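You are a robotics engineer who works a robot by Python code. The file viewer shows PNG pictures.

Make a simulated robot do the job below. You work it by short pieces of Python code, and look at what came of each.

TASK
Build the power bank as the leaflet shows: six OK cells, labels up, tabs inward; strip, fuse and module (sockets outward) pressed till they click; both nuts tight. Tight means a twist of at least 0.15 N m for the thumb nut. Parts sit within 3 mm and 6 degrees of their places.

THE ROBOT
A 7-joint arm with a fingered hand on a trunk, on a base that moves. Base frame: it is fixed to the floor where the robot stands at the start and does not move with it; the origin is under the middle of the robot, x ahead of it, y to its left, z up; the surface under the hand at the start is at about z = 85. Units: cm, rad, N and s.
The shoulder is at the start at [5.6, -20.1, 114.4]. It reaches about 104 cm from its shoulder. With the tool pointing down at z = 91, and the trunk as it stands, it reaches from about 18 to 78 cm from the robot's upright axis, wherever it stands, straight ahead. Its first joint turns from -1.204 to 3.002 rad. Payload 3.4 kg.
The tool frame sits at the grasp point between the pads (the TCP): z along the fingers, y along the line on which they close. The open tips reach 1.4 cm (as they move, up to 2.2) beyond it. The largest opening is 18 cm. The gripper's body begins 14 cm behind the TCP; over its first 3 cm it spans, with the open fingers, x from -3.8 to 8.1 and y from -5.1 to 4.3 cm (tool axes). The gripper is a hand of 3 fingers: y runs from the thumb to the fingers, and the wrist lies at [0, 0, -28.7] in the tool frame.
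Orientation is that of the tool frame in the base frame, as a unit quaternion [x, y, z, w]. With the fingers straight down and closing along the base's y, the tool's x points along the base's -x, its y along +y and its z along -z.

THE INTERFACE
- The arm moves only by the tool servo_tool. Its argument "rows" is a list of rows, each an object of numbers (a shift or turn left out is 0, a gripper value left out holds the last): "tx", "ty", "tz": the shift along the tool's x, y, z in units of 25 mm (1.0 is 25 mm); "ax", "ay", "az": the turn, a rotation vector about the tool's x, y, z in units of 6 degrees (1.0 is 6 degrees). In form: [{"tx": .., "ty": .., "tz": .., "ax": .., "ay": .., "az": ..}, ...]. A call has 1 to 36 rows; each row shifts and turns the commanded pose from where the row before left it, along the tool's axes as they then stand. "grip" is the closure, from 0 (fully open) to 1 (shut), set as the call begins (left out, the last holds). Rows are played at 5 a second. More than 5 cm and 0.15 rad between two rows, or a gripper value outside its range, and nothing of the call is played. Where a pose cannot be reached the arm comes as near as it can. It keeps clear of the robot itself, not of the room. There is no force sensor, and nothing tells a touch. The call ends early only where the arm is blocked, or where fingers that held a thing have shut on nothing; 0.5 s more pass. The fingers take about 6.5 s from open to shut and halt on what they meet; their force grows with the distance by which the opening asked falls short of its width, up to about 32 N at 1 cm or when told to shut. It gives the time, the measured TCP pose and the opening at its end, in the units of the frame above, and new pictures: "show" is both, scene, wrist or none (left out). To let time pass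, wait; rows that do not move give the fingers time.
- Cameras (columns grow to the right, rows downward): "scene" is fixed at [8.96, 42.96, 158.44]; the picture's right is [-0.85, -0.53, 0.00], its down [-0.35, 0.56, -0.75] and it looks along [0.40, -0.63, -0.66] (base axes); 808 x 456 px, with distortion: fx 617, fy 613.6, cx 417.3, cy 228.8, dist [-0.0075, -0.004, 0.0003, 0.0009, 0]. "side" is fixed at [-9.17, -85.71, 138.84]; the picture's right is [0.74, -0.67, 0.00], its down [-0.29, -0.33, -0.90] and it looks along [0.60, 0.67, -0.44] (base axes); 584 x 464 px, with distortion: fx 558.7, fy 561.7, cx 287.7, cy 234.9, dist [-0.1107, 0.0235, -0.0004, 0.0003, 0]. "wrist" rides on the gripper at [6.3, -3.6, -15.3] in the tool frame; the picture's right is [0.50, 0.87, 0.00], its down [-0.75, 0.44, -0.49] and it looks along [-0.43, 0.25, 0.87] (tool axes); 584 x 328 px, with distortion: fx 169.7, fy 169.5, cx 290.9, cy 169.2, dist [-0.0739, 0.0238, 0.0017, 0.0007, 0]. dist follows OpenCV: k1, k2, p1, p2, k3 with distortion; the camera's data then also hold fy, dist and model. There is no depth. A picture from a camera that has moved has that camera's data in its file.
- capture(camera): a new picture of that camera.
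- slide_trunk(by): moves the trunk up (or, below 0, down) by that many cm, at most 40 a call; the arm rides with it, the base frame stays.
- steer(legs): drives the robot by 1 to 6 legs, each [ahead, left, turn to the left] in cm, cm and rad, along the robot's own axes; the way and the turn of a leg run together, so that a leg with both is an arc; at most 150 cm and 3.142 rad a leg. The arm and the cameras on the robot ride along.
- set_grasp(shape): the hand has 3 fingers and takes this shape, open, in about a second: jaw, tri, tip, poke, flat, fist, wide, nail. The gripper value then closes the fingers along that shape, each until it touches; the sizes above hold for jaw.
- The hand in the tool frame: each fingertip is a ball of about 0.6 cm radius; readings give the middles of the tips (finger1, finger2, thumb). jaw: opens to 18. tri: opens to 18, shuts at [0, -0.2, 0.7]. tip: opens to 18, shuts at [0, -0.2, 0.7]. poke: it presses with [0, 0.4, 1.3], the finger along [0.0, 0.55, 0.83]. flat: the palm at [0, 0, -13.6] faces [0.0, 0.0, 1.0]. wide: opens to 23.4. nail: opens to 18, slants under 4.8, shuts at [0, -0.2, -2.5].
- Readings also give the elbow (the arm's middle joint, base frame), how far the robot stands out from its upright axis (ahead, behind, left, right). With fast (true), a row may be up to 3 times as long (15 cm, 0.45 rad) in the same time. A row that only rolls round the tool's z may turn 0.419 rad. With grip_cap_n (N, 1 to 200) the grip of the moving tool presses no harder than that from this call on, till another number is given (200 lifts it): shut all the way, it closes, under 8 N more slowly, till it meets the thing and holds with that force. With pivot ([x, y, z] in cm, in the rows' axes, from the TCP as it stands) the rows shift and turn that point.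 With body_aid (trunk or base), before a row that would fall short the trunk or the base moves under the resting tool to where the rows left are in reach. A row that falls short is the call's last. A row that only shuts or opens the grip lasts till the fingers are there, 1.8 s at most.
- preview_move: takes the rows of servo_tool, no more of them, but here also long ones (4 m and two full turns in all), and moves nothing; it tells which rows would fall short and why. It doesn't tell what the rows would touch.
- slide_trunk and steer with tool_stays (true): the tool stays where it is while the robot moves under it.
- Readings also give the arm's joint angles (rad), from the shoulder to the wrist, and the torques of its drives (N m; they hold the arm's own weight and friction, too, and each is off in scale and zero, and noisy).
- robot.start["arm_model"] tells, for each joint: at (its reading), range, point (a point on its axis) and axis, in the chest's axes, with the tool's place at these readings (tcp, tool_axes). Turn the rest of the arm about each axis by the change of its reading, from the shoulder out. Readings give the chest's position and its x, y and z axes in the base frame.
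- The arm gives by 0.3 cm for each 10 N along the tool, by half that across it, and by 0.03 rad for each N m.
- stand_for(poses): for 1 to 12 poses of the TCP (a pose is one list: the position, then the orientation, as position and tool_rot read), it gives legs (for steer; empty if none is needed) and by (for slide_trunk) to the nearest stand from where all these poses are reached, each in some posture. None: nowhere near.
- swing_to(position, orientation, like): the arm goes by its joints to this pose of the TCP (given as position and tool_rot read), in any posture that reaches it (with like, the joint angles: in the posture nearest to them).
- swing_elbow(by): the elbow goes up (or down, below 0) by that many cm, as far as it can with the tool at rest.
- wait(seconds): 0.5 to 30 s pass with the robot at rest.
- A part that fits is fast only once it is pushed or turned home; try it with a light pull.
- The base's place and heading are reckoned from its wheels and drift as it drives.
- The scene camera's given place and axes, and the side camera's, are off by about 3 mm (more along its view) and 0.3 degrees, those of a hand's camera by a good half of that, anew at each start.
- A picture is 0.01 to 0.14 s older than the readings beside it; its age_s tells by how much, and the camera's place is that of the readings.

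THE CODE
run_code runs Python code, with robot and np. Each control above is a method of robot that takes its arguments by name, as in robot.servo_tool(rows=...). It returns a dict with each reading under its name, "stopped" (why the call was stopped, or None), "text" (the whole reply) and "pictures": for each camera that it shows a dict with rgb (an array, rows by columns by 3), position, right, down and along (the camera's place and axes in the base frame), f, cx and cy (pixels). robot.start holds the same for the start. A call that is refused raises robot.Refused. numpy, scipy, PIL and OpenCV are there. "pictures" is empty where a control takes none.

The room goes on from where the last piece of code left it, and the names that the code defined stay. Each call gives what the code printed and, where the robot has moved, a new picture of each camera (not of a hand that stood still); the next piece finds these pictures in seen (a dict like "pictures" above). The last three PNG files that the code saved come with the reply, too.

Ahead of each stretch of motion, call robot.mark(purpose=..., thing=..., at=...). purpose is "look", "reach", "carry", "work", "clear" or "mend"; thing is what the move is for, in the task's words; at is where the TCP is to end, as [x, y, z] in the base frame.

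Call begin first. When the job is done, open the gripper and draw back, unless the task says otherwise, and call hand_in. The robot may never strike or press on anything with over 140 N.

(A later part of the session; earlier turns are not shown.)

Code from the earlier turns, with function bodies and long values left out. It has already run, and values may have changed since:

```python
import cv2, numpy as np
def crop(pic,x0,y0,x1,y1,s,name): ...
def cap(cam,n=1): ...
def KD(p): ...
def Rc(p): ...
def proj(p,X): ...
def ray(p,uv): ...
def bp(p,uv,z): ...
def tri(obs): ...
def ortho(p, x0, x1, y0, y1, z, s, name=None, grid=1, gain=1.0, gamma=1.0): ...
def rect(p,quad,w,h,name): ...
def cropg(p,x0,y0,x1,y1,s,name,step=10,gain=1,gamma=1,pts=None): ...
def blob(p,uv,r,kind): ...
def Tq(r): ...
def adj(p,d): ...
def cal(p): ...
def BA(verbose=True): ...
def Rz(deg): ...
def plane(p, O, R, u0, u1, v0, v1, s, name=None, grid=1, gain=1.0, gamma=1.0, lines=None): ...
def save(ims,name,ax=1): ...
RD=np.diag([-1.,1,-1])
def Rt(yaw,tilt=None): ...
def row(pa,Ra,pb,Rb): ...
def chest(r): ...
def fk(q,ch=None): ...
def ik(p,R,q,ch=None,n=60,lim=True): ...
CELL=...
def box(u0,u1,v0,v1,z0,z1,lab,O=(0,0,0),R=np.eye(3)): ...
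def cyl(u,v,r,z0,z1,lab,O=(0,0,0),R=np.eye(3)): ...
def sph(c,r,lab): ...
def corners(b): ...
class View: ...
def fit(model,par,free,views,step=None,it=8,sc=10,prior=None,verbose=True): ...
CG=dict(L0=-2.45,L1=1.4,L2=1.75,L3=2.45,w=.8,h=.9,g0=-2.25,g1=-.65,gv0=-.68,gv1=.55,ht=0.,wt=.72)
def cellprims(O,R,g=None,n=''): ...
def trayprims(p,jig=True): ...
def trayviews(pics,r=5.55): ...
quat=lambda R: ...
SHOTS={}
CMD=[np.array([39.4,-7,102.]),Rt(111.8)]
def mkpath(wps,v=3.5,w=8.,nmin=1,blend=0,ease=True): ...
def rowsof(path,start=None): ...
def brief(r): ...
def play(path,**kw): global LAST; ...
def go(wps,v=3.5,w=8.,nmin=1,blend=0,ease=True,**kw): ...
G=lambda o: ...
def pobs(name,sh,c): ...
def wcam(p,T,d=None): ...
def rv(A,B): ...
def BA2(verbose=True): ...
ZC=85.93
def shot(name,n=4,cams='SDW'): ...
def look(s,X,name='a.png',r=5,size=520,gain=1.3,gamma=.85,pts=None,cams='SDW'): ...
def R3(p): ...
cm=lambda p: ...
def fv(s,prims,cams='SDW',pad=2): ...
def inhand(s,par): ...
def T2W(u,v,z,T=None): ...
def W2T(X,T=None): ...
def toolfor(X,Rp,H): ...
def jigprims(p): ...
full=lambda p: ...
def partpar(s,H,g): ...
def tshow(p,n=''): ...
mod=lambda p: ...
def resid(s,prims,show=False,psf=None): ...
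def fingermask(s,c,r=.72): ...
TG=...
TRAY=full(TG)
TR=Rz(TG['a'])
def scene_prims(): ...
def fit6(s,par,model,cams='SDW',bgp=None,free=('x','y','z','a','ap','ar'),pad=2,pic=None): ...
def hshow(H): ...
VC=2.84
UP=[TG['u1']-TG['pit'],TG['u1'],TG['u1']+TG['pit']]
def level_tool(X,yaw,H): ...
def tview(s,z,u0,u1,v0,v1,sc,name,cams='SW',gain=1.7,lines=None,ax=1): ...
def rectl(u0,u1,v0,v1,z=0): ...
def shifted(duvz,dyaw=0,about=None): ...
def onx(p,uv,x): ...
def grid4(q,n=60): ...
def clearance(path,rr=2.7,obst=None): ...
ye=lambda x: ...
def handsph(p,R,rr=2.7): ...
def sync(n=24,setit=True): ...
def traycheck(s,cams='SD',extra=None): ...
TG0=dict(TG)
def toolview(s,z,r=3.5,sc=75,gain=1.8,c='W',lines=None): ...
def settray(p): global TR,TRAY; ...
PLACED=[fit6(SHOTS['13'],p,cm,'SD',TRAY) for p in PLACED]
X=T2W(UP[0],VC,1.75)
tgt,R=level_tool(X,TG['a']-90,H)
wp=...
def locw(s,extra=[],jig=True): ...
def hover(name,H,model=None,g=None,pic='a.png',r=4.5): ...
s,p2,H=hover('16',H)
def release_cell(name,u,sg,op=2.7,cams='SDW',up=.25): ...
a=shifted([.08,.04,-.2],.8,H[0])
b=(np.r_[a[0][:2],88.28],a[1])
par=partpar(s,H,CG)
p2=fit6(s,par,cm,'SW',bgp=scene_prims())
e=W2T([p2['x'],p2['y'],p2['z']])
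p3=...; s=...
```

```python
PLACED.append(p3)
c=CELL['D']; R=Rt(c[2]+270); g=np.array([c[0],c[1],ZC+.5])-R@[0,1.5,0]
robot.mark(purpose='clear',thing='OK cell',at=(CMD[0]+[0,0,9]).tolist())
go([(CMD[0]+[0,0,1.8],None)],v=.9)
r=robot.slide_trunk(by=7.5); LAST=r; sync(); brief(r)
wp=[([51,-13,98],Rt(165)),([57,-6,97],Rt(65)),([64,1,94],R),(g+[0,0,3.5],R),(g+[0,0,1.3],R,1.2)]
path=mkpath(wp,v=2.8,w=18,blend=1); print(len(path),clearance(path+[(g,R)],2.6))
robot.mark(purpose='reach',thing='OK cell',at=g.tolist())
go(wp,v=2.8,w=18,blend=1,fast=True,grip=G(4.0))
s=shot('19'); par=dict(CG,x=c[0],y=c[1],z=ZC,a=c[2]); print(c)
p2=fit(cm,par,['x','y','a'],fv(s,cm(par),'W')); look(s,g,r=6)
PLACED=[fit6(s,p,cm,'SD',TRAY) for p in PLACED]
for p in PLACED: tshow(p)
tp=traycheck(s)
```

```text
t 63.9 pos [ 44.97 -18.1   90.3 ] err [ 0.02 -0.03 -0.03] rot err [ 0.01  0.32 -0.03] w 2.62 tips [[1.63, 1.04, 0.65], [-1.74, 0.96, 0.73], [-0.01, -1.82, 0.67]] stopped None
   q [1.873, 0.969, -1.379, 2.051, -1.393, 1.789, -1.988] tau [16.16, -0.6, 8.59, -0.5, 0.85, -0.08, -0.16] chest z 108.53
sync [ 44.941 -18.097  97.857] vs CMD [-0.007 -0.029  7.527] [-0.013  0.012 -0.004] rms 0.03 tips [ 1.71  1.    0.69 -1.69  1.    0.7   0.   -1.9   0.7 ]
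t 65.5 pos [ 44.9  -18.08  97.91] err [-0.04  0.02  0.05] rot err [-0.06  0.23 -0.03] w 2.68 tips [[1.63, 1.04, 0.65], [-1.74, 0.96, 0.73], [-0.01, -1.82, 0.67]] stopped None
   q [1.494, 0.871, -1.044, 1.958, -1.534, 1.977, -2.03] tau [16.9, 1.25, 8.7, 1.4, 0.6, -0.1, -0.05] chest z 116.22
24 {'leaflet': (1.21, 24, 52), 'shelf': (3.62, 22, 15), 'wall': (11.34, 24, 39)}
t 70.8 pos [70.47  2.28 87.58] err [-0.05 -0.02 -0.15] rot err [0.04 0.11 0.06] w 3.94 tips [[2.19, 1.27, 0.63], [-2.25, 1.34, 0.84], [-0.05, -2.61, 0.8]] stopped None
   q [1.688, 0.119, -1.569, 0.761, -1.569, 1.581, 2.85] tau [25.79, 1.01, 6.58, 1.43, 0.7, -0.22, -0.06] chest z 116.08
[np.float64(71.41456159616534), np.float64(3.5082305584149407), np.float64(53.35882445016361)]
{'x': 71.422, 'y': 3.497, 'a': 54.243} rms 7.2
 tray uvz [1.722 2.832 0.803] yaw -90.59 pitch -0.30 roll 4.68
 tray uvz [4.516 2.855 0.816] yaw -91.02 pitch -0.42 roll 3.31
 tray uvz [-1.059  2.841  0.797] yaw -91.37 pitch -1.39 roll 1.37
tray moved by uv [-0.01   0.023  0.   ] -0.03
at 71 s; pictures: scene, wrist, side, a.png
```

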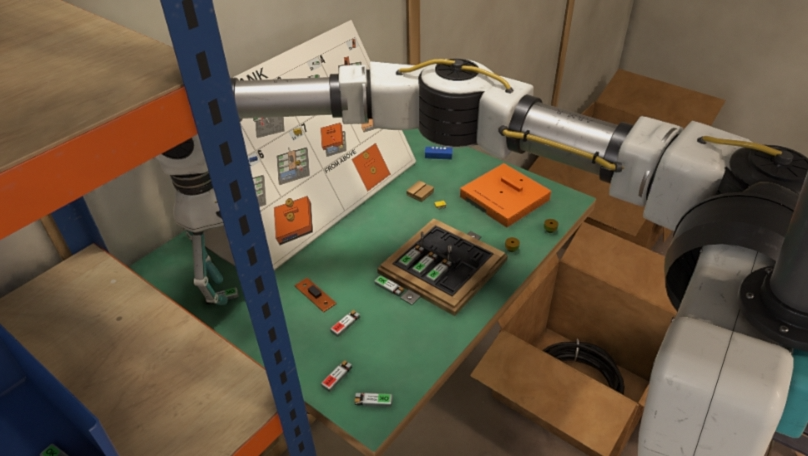

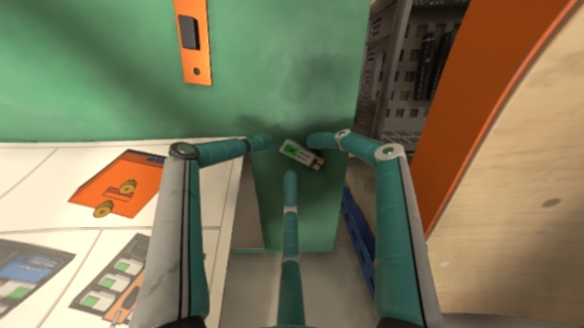

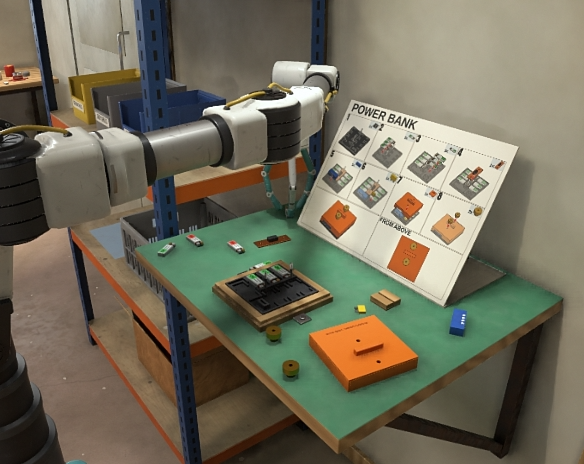

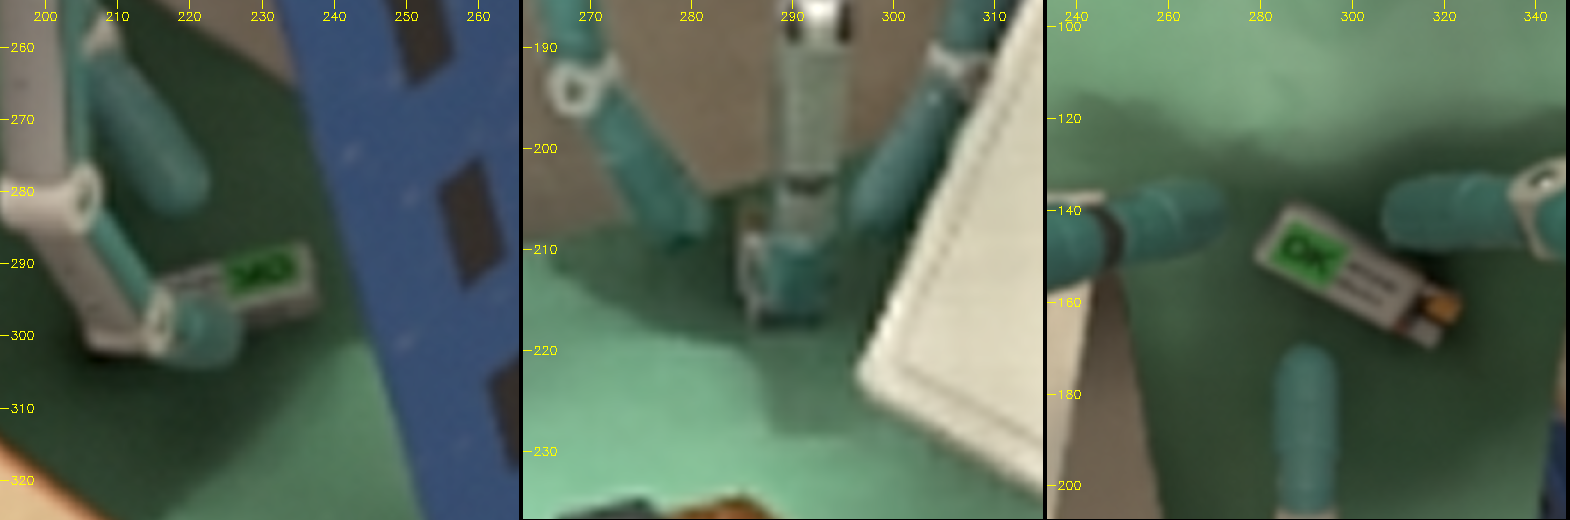

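```python
settray(tp)
go([(g,None)],v=.5)
go([(g,None)],grip=1.0,grip_cap_n=8)
s=shot('20'); par=partpar(s,(np.array([0,2.1,.5]),RD@Rz(90)),CG); p2=fit6(s,par,cm,'SW'); H=inhand(s,p2); hshow(H); print(p2['z'])
save([look(s,g-[0,0,.6],None,r=4.5,cams='SW'),toolview(s,.5,5,52)],'a.png');
```

```text
t 72.1 pos [70.39  2.36 86.47] err [-0.13  0.06  0.04] rot err [0.   0.   0.06] w 3.94 tips [[2.19, 1.27, 0.63], [-2.33, 1.29, 0.75], [-0.05, -2.61, 0.8]] stopped None
   q [1.672, 0.119, -1.574, 0.764, -1.574, 1.566, 2.854] tau [25.21, 0.76, 6.62, 1.42, 0.67, -0.24, -0.09] chest z 116.07
t 74.0 pos [70.6   2.32 86.41] err [ 0.08  0.02 -0.02] rot err [0.04 0.11 0.06] w 1.67 tips [[1.1, 0.65, 0.65], [-1.35, 0.66, 0.7], [0.01, -1.15, 0.58]] stopped None
   q [1.67, 0.117, -1.574, 0.759, -1.574, 1.566, 2.85] tau [25.37, -0.14, 6.83, 1.2, 0.71, -0.21, -0.13] chest z 116.08
in hand [-0.016  1.717  0.378] [90.81  1.82 -1.72]
86.04669375571176
at 74 s; pictures: scene, wrist, side, a.png
```

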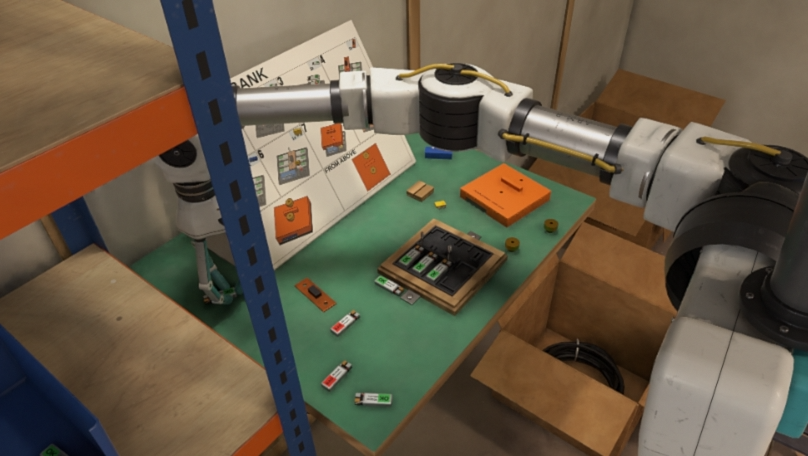

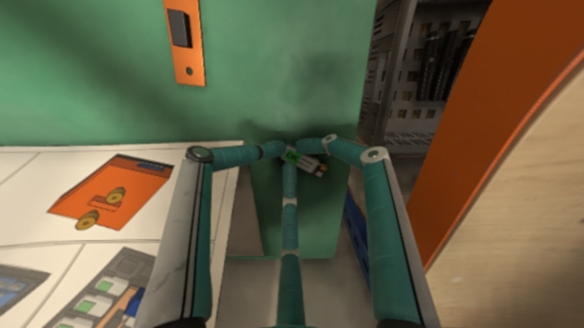

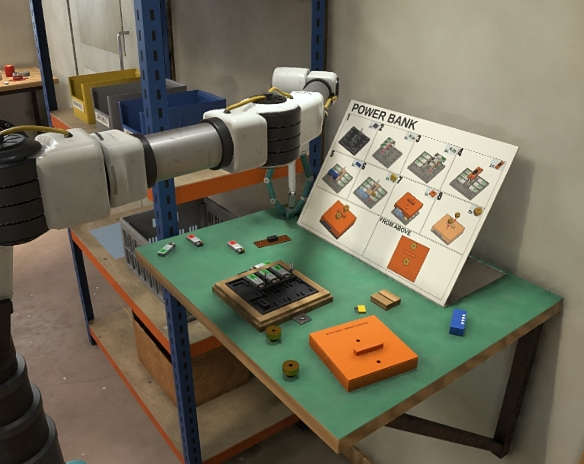

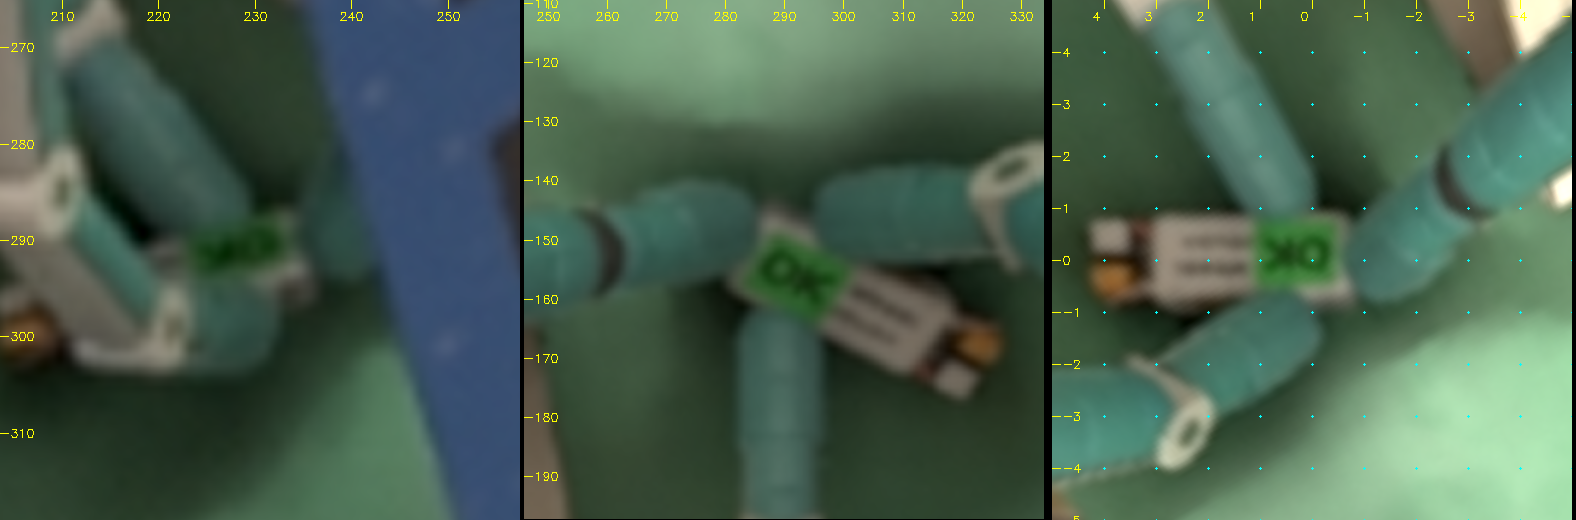

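```python
H=(np.array([-.06,1.76,.47]),H[1])
X=T2W(UP[1],-VC,1.75); tgt,R=level_tool(X,TG['a']+90,H)
wp=[(CMD[0]+[-.3,.2,1.6],None,.9),([67,2.5,91.5],None,1.8),([60,-3,93.5],Rt(-28)),(tgt+[1,-.6,4.8],R),(tgt+[0,-.3,2],R,1.5),(tgt,R,1)]
print(clearance(mkpath(wp,v=2.8,blend=1),2))
robot.mark(purpose='carry',thing='OK cell',at=(tgt-[0,0,.6]).tolist())
go(wp,v=2.8,blend=1)
s,p2,H=hover('21',H)
```

```text
{'leaflet': (1.51, 0, 54), 'shelf': (3.75, 2, 15), 'wall': (11.66, 0, 39)}
t 79.4 pos [ 46.25 -25.63  88.85] err [ 0.07  0.17 -0.1 ] rot err [ 0.25  0.33 -0.2 ] w 1.57 tips [[1.05, 0.66, 0.73], [-1.34, 0.77, 0.74], [0.01, -1.15, 0.58]] stopped None
   q [1.663, 1.129, -1.508, 1.955, -1.553, 1.625, 2.503] tau [14.59, 0.83, 9.09, 1.62, 0.66, -0.25, -0.14] chest z 116.15
pred tray uvz [ 1.778 -2.645  1.66 ] yaw 89.90 pitch 1.59 roll -1.44
 tray uvz [ 1.727 -2.598  1.708] yaw 90.15 pitch 1.58 roll -4.81
in hand [-0.007  1.807  0.423] [91.06  1.82 -5.09]
S tray uvz [ 1.726 -2.578  1.708] yaw 91.17 pitch 1.58 roll -4.81
W tray uvz [ 1.73  -2.599  1.708] yaw 89.68 pitch 1.58 roll -4.81
tray seen from wrist is off by uvz [-0.018 -0.086  0.111]
TT-CMD [ 0.08  0.19 -0.1 ]
at 79 s; pictures: scene, wrist, side, a.png
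```

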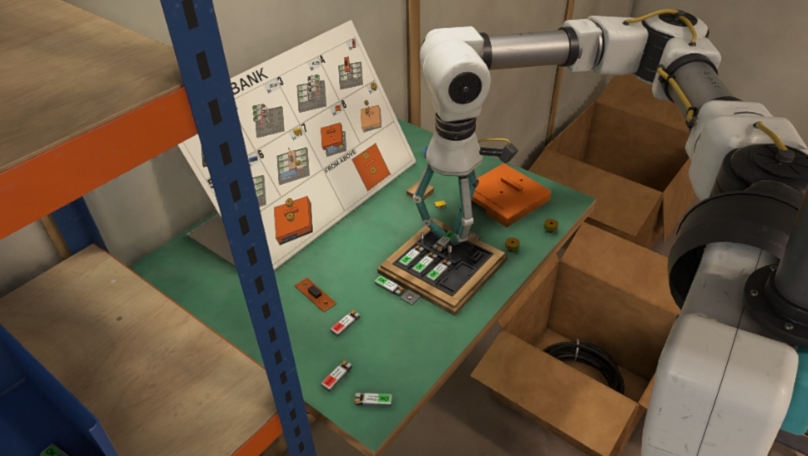

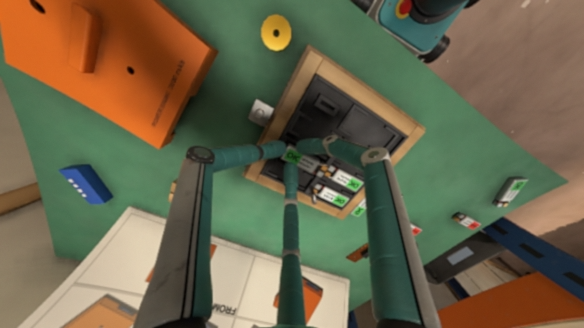

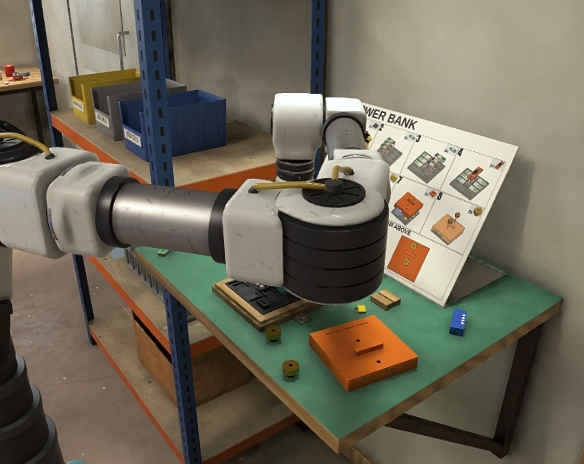

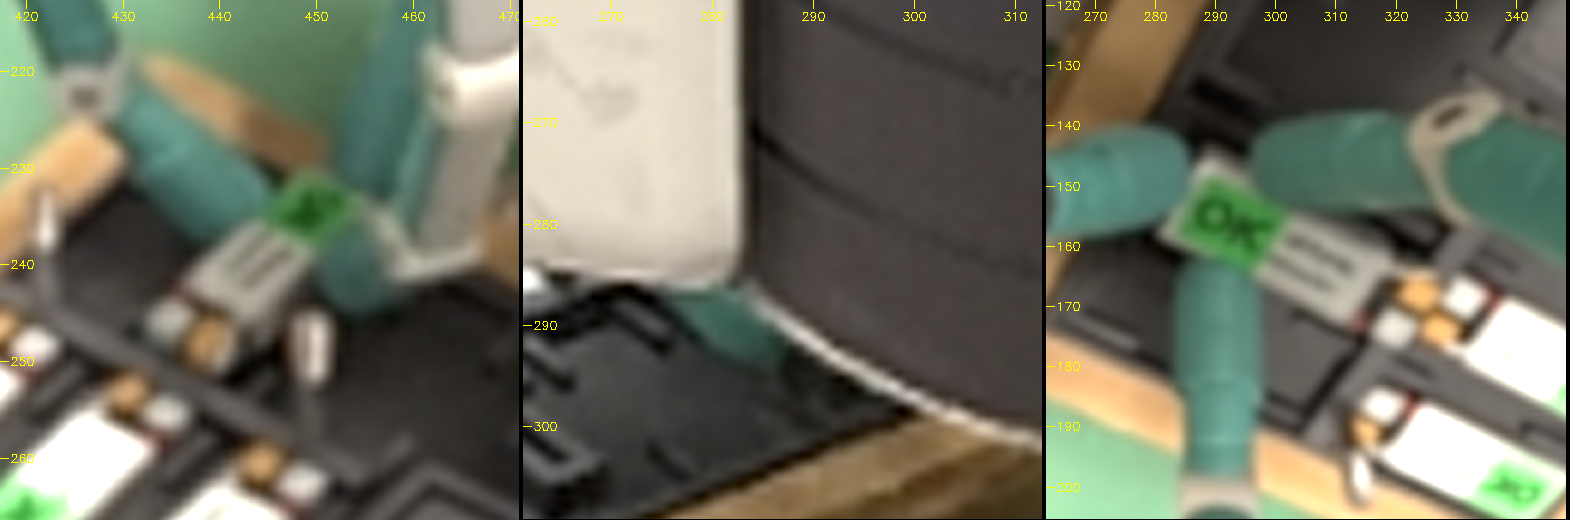

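```python
a=shifted([-.02,-.25,-.03],0,H[0]); b=(np.r_[a[0][:2],88.42],a[1])
go([a,b],v=.22)
s=shot('22'); par=partpar(s,H,CG); tshow(par,'pred'); p2=fit6(s,par,cm,'SW',bgp=scene_prims()); tshow(p2); ps=fit6(s,p2,cm,'S',scene_prims(),'xya'); tshow(ps,'S')
e=W2T([p2['x'],p2['y'],p2['z']])
if abs(e[0]-UP[1])<.08 and abs(e[1]+VC)<.08: s,p3=release_cell('23',UP[1],-1,3.0,cams='SW',up=.15)
else: look(s,X,r=4.5,gain=1.6)
```

```text
t 80.9 pos [ 46.07 -26.05  88.49] err [-0.07 -0.    0.07] rot err [ 0.25  0.33 -0.2 ] w 1.57 tips [[1.05, 0.66, 0.73], [-1.34, 0.77, 0.74], [0.01, -1.15, 0.58]] stopped None
   q [1.688, 1.14, -1.545, 1.955, -1.552, 1.606, 2.494] tau [14.18, 0.41, 8.72, 0.91, 0.65, -0.16, -0.15] chest z 116.01
pred tray uvz [ 1.659 -3.02   1.291] yaw 90.13 pitch 1.56 roll -4.91
 tray uvz [ 1.685 -3.004  1.189] yaw 90.77 pitch 1.77 roll -1.85
S tray uvz [ 1.753 -2.974  1.189] yaw 92.36 pitch 1.77 roll -1.85
at 81 s; pictures: scene, wrist, side, a.png
```

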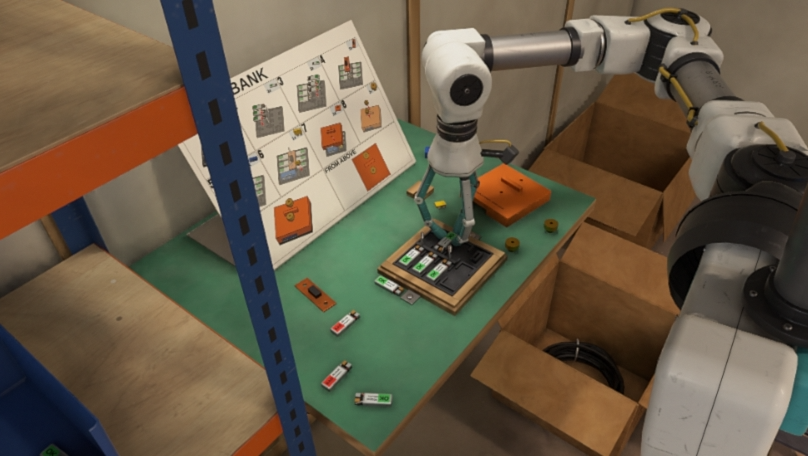

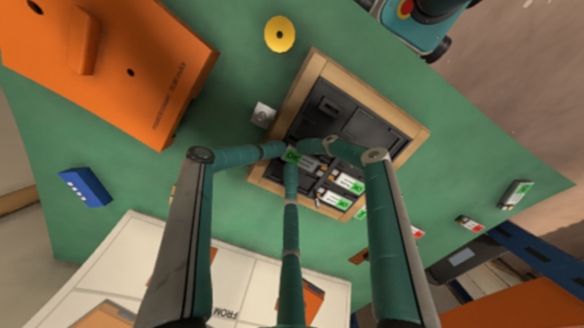

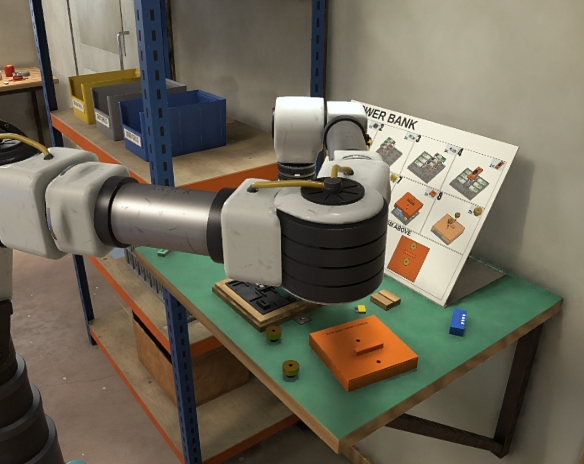

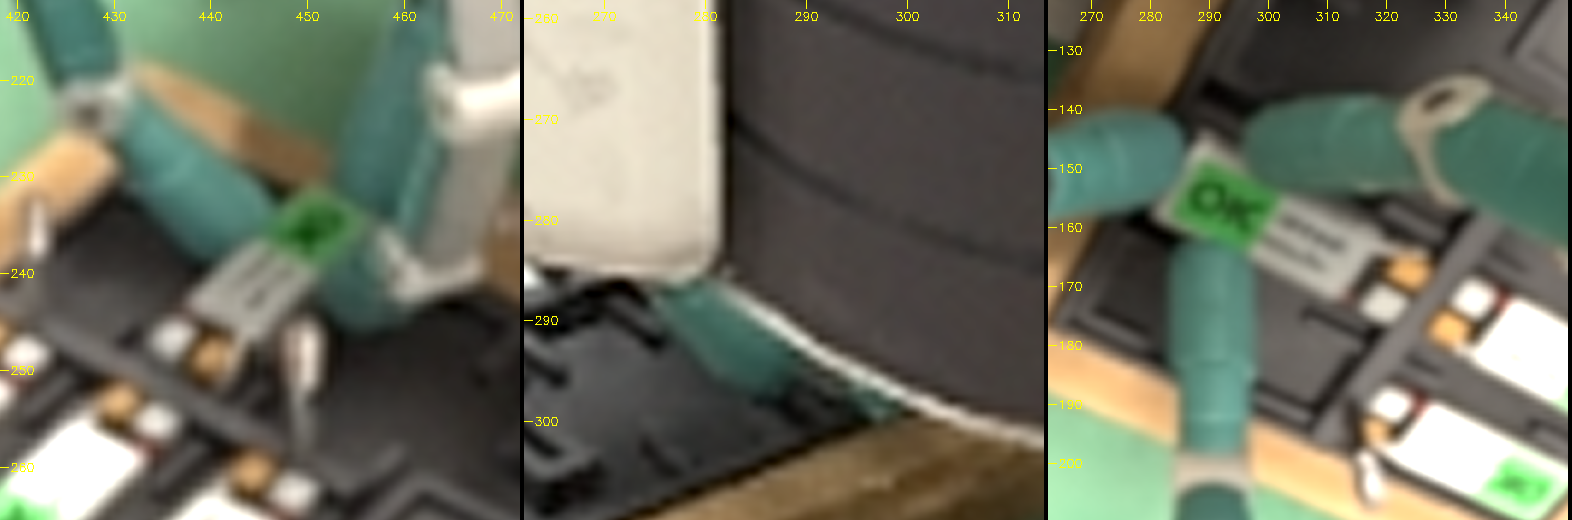

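```python
go([shifted([0,.15,-.02],-.7,H[0])],nmin=2)
s,p3=release_cell('23',UP[1],-1,3.0,cams='SW',up=.15)
```

```text
t 81.6 pos [ 46.11 -25.81  88.32] err [-0.02  0.09 -0.08] rot err [0.01 0.23 0.16] w 1.75 tips [[1.06, 0.56, 0.7], [-1.34, 0.69, 0.69], [0.01, -1.15, 0.58]] stopped None
   q [1.688, 1.138, -1.546, 1.958, -1.555, 1.606, 2.505] tau [13.59, -0.15, 8.37, 1.27, 0.68, -0.35, -0.08] chest z 116.01
t 83.7 pos [ 46.14 -25.94  88.39] err [ 0.01 -0.04 -0.16] rot err [ 0.24  0.22 -0.07] w 3.01 tips [[1.87, 1.07, 0.71], [-1.92, 1.12, 0.66], [-0.02, -2.14, 0.63]] stopped None
   q [1.688, 1.136, -1.545, 1.957, -1.553, 1.607, 2.506] tau [15.33, -0.08, 9.36, 0.99, 0.84, -0.1, -0.11] chest z 116.0
 tray uvz [ 1.658 -2.811  0.859] yaw 90.40 pitch -0.11 roll -4.95
at 84 s; pictures: scene, wrist, side, a.png
```

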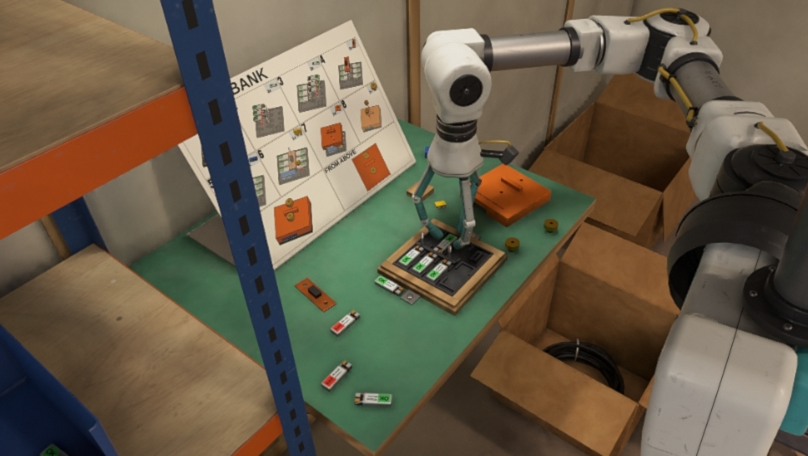

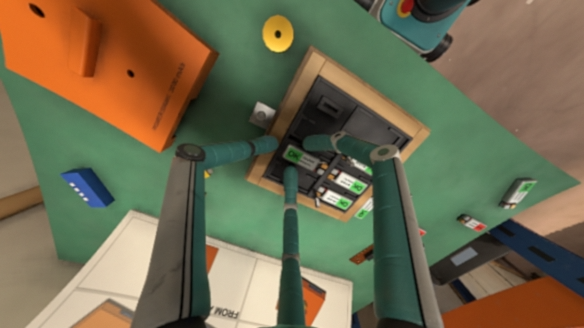

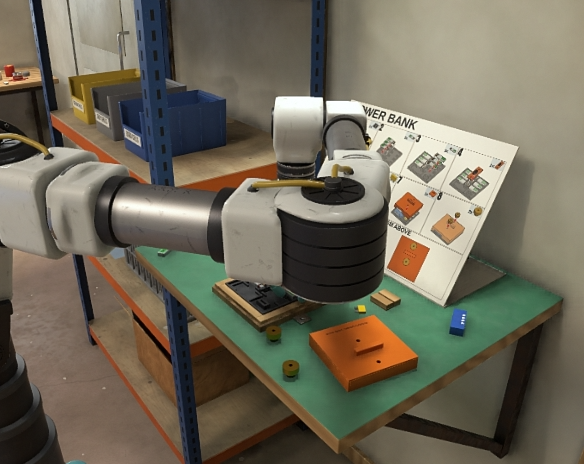

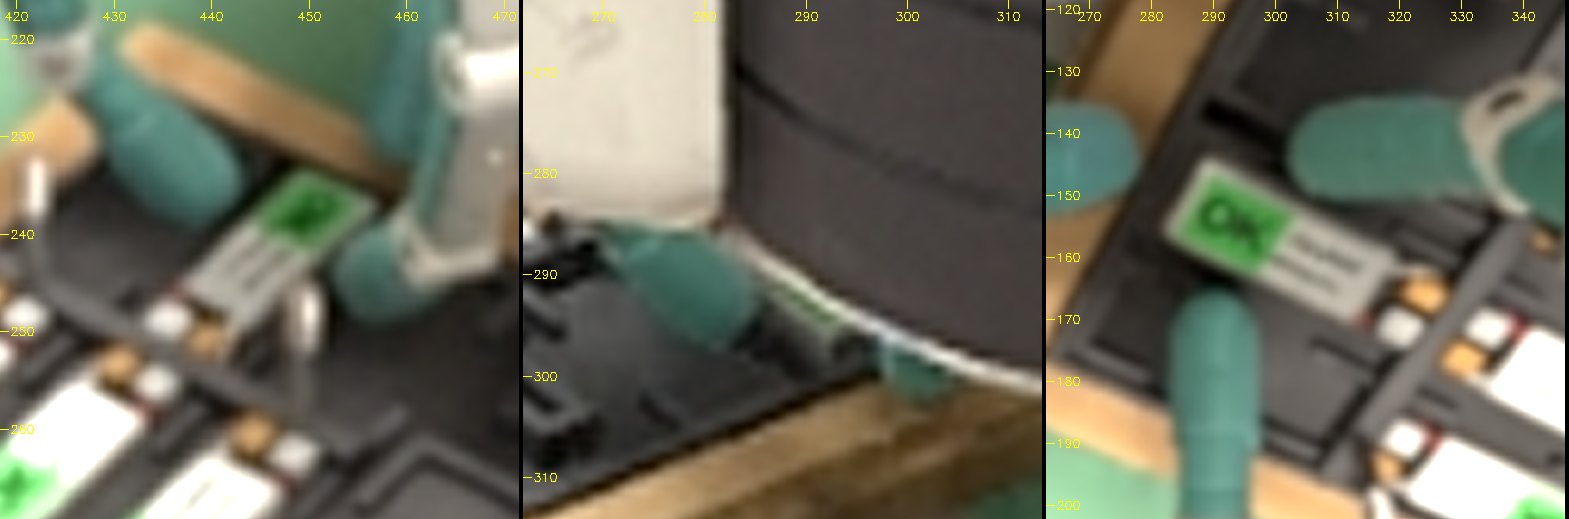

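```python
PLACED.append(p3)
c=CELL['C']; R=Rt(c[2]); g=np.array([c[0],c[1],ZC+.52])+R@[.1,.5,0]
wp=[(CMD[0]+[0,-.3,4.6],None,1.5),([44,-15,93.5],Rt(8)),(g+[0,-1,4.5],R),(g+[0,0,1.3],R,1.2)]
print(clearance(mkpath(wp,v=2.8,blend=1)+[(g,R)],2.6))
robot.mark(purpose='reach',thing='OK cell',at=g.tolist())
go(wp,v=2.8,blend=1,grip=G(4.0))
s=shot('24'); par=dict(CG,x=c[0],y=c[1],z=ZC,a=c[2]); print(c)
p2=fit(cm,par,['x','y','a'],fv(s,cm(par),'W')); look(s,g,r=6)
PLACED[3]=fit6(s,PLACED[3],cm,'SD',TRAY); tshow(PLACED[3]); tp=traycheck(s)
```

```text
{'leaflet': (16.29, 0, 33), 'shelf': (1.79, 19, 39), 'wall': (34.29, 2, 39)}
t 88.1 pos [39.62  6.88 87.76] err [-0.04  0.17  0.01] rot err [ 0.16  0.28 -0.07] w 3.91 tips [[2.25, 1.28, 0.68], [-2.24, 1.29, 0.71], [-0.04, -2.57, 0.72]] stopped None
   q [1.688, 0.302, -1.562, 1.874, -1.553, 1.578, 2.628] tau [19.29, 0.14, 9.02, 0.97, 0.64, -0.26, -0.12] chest z 116.03
[np.float64(39.988903341327514), np.float64(6.326637561899664), np.float64(29.500843719749554)]
{'x': 39.944, 'y': 6.404, 'a': 28.407} rms 8.3
 tray uvz [ 1.704 -2.793  0.826] yaw 90.28 pitch 0.78 roll -1.45
tray moved by uv [0.007 0.022 0.   ] -0.1
at 88 s; pictures: scene, wrist, side, a.png
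```

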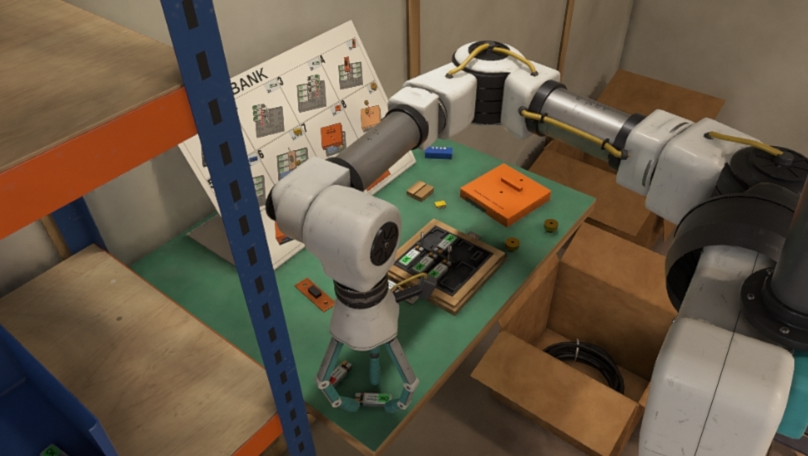

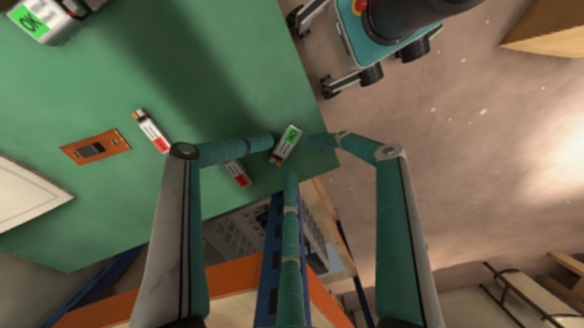

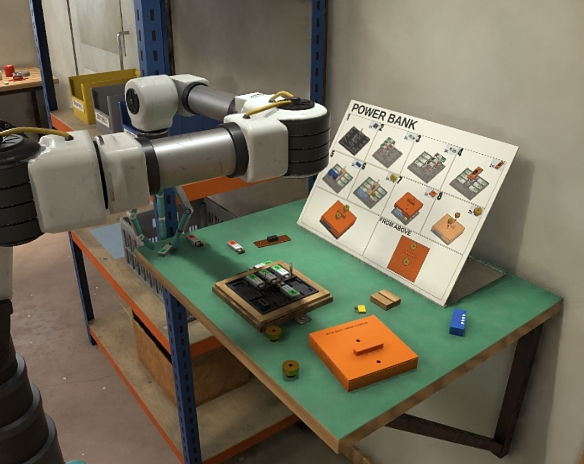

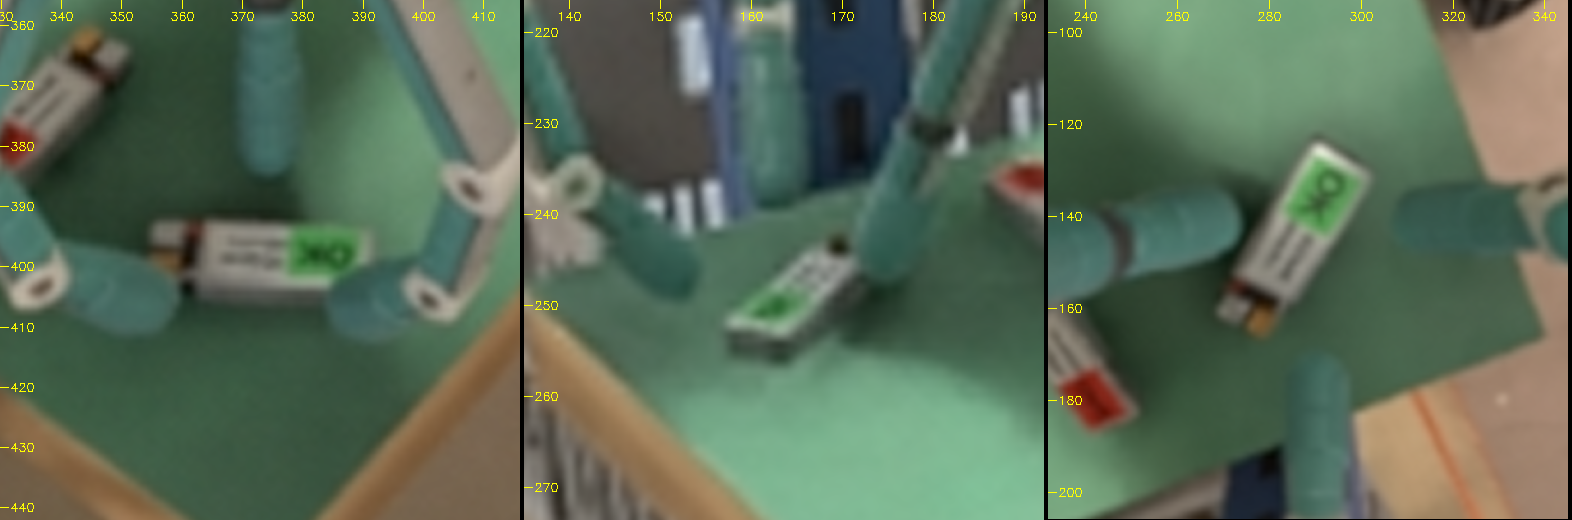

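```python
settray(tp)
go([(g,None)],v=.5)
go([(g,None)],grip=1.0,grip_cap_n=8)
s=shot('25'); ty=np.array(LAST['fingertips'])[:,1]; par=partpar(s,(np.array([-.1,(ty[:2].mean()+ty[2])/2,.5]),RD),CG); p2=fit6(s,par,cm,'SDW'); H=inhand(s,p2); hshow(H); print(p2['z'])
save([look(s,g-[0,0,.6],None,r=4.5,cams='SW'),toolview(s,.5,5,52)],'b.png')
if abs(p2['ap'])<5 and abs(p2['ar'])<7 and 1.6<LAST['grip_width']<2.3:
    X=T2W(UP[0],-VC,1.8); tgt,R=level_tool(X,TG['a']+90,H)
    wp=[(CMD[0]+[0,-.5,3],None,1.1),([40,-8,93],Rt(50)),(tgt+[-1.2,0,4.8],R),(tgt+[-.2,-.4,2],R,1.5),(tgt,R,.8)]
    print(clearance(mkpath(wp,v=2.8,blend=1),2))
    robot.mark(purpose='carry',thing='OK cell',at=(tgt-[0,0,.6]).tolist())
    go(wp,v=2.8,blend=1)
    s,p2,H=hover('26',H)
```

```text
t 90.2 pos [39.84  6.87 86.5 ] err [0.18 0.16 0.05] rot err [ 0.19  0.17 -0.07] w 3.98 tips [[2.31, 1.26, 0.69], [-2.2, 1.29, 0.78], [-0.04, -2.57, 0.72]] stopped None
   q [1.669, 0.304, -1.578, 1.873, -1.578, 1.562, 2.623] tau [18.93, 0.53, 8.5, 0.72, 0.4, -0.06, -0.15] chest z 116.03
t 92.1 pos [39.93  6.79 86.49] err [0.27 0.08 0.04] rot err [0.3  0.2  0.04] w 1.84 tips [[0.57, 0.72, 0.51], [-0.45, 0.71, 0.58], [0.0, -1.75, 0.72]] stopped None
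   q [1.67, 0.304, -1.578, 1.871, -1.58, 1.564, 2.621] tau [18.23, -0.61, 7.95, 1.79, 1.07, -0.2, -0.07] chest z 116.03
in hand [ 0.184 -0.522  0.403] [ 1.58 -0.56  1.42]
85.9966843510092
{'leaflet': (19.03, 20, 61), 'shelf': (2.07, 0, 39), 'wall': (36.99, 20, 63)}
t 97.4 pos [ 43.22 -23.51  88.93] err [ 0.07  0.03 -0.  ] rot err [0.09 0.08 0.06] w 1.97 tips [[0.59, 0.6, 0.5], [-0.45, 0.6, 0.51], [-0.05, -1.78, 0.63]] stopped None
   q [1.642, 1.126, -1.477, 2.058, -1.557, 1.637, 1.054] tau [14.91, 0.25, 9.07, 1.6, 0.85, -0.15, -0.05] chest z 116.15
pred tray uvz [-1.051 -2.826  1.795] yaw 89.97 pitch -0.67 roll 1.58
 tray uvz [-0.972 -2.776  1.729] yaw 88.61 pitch 1.96 roll -3.03
in hand [ 0.132 -0.599  0.468] [ 0.21  2.06 -3.19]
S tray uvz [-0.957 -2.548  1.729] yaw 92.63 pitch 1.96 roll -3.03
W tray uvz [-0.981 -2.779  1.729] yaw 88.69 pitch 1.96 roll -3.03
tray seen from wrist is off by uvz [-0.03  -0.077  0.1  ]
TT-CMD [ 0.03  0.01 -0.  ]
at 97 s; pictures: scene, wrist, side, b.png, a.png
```

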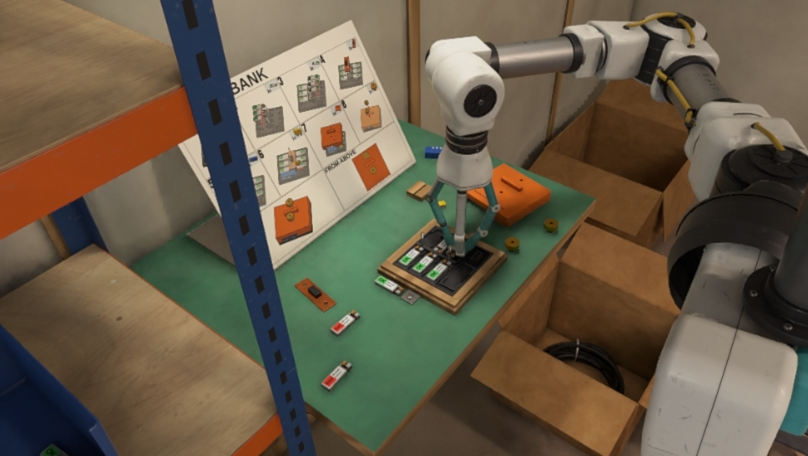

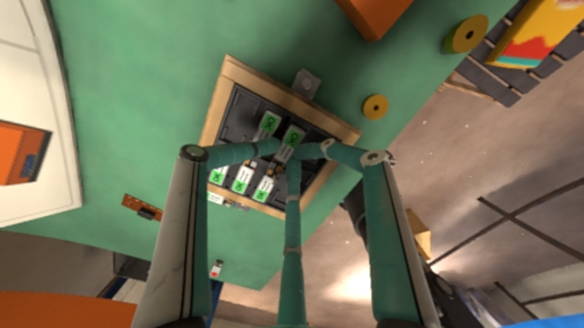

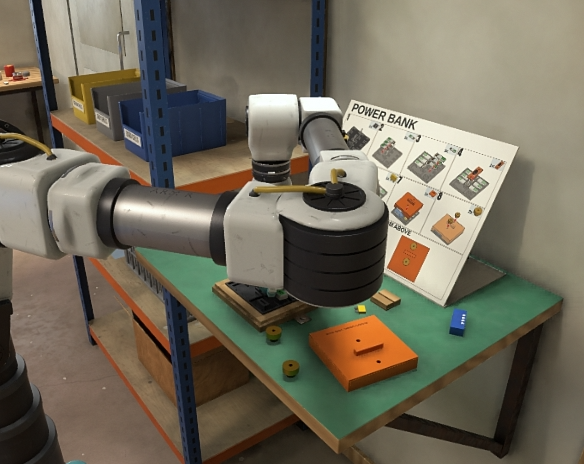

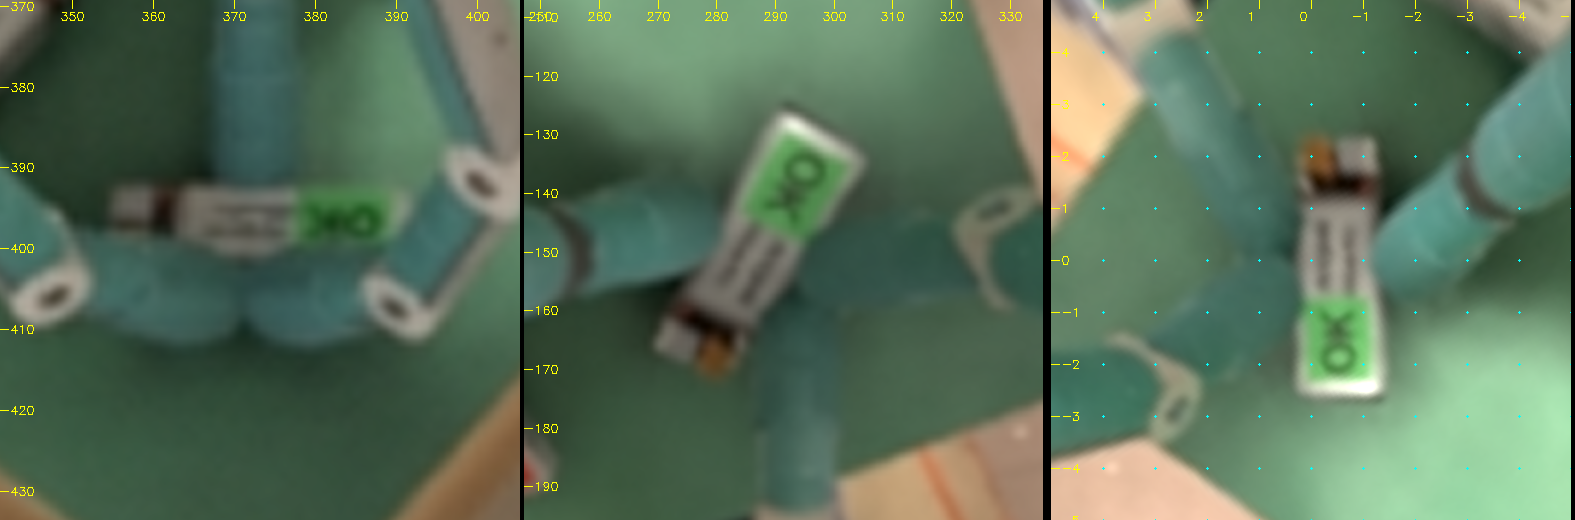

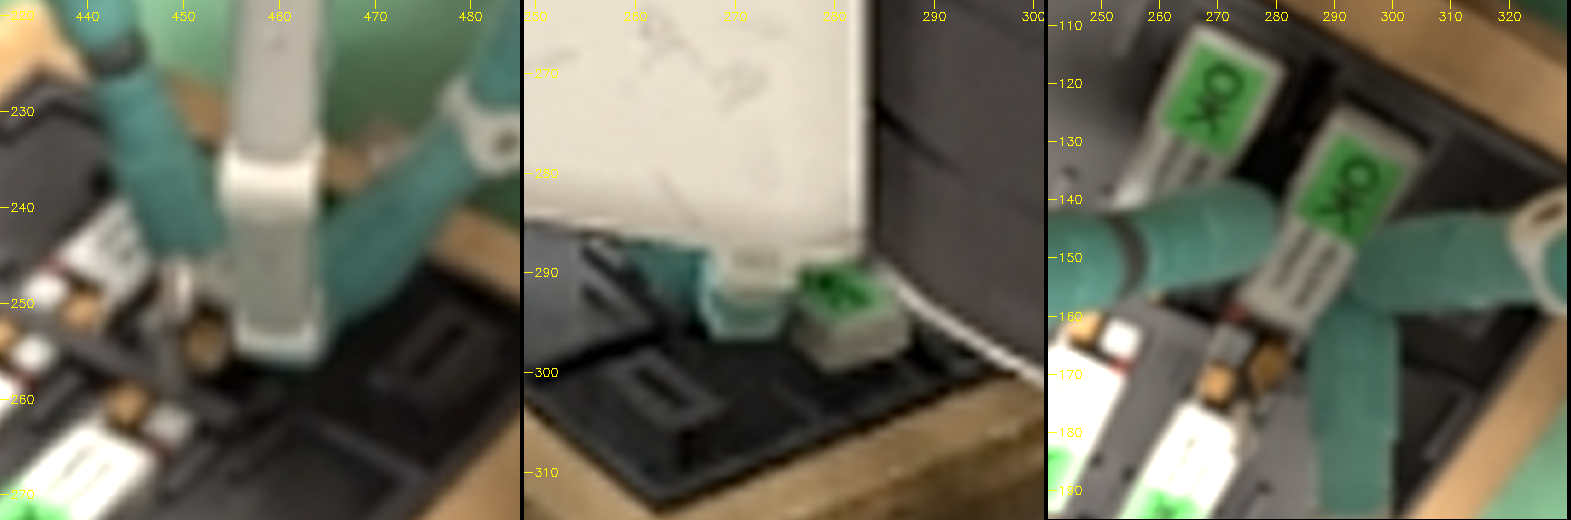

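```python
a=shifted([-.11,-.07,-.1],1.1,H[0]); b=(np.r_[a[0][:2],88.38],a[1])
go([a,b],v=.22)
s=shot('27'); par=partpar(s,H,CG); tshow(par,'pred'); p2=fit6(s,par,cm,'W',scene_prims(),'xya'); tshow(p2)
e=W2T([p2['x'],p2['y'],p2['z']])
if abs(e[0]-UP[0])<.1 and abs(e[1]+VC)<.1: s,p3=release_cell('28',UP[0],-1,2.6,cams='SDW',up=.15)
else: look(s,X,r=4.5,gain=1.6)
```

```text
t 98.6 pos [ 43.05 -23.66  88.46] err [ 0.02 -0.05  0.08] rot err [ 0.17  0.15 -0.07] w 1.97 tips [[0.59, 0.6, 0.5], [-0.45, 0.6, 0.51], [-0.05, -1.78, 0.63]] stopped None
   q [1.634, 1.133, -1.48, 2.061, -1.564, 1.628, 1.03] tau [13.92, 0.96, 8.47, 1.49, 0.63, -0.27, -0.13] chest z 116.15
pred tray uvz [-1.091 -2.87   1.212] yaw 89.73 pitch 1.95 roll -3.07
 tray uvz [-1.102 -2.864  1.212] yaw 90.01 pitch 1.95 roll -3.07
t 100.4 pos [ 43.15 -23.67  88.42] err [ 0.12 -0.06 -0.11] rot err [ 0.17  0.15 -0.07] w 2.54 tips [[0.86, 0.83, 0.51], [-0.81, 0.75, 0.43], [0.0, -2.1, 0.72]] stopped None
   q [1.634, 1.131, -1.478, 2.061, -1.562, 1.63, 1.03] tau [14.08, 1.51, 8.79, 1.15, 0.47, -0.25, -0.15] chest z 116.15
 tray uvz [-1.076 -2.89   0.851] yaw 90.04 pitch 0.51 roll -1.23
at 100 s; pictures: scene, wrist, side, a.png
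```

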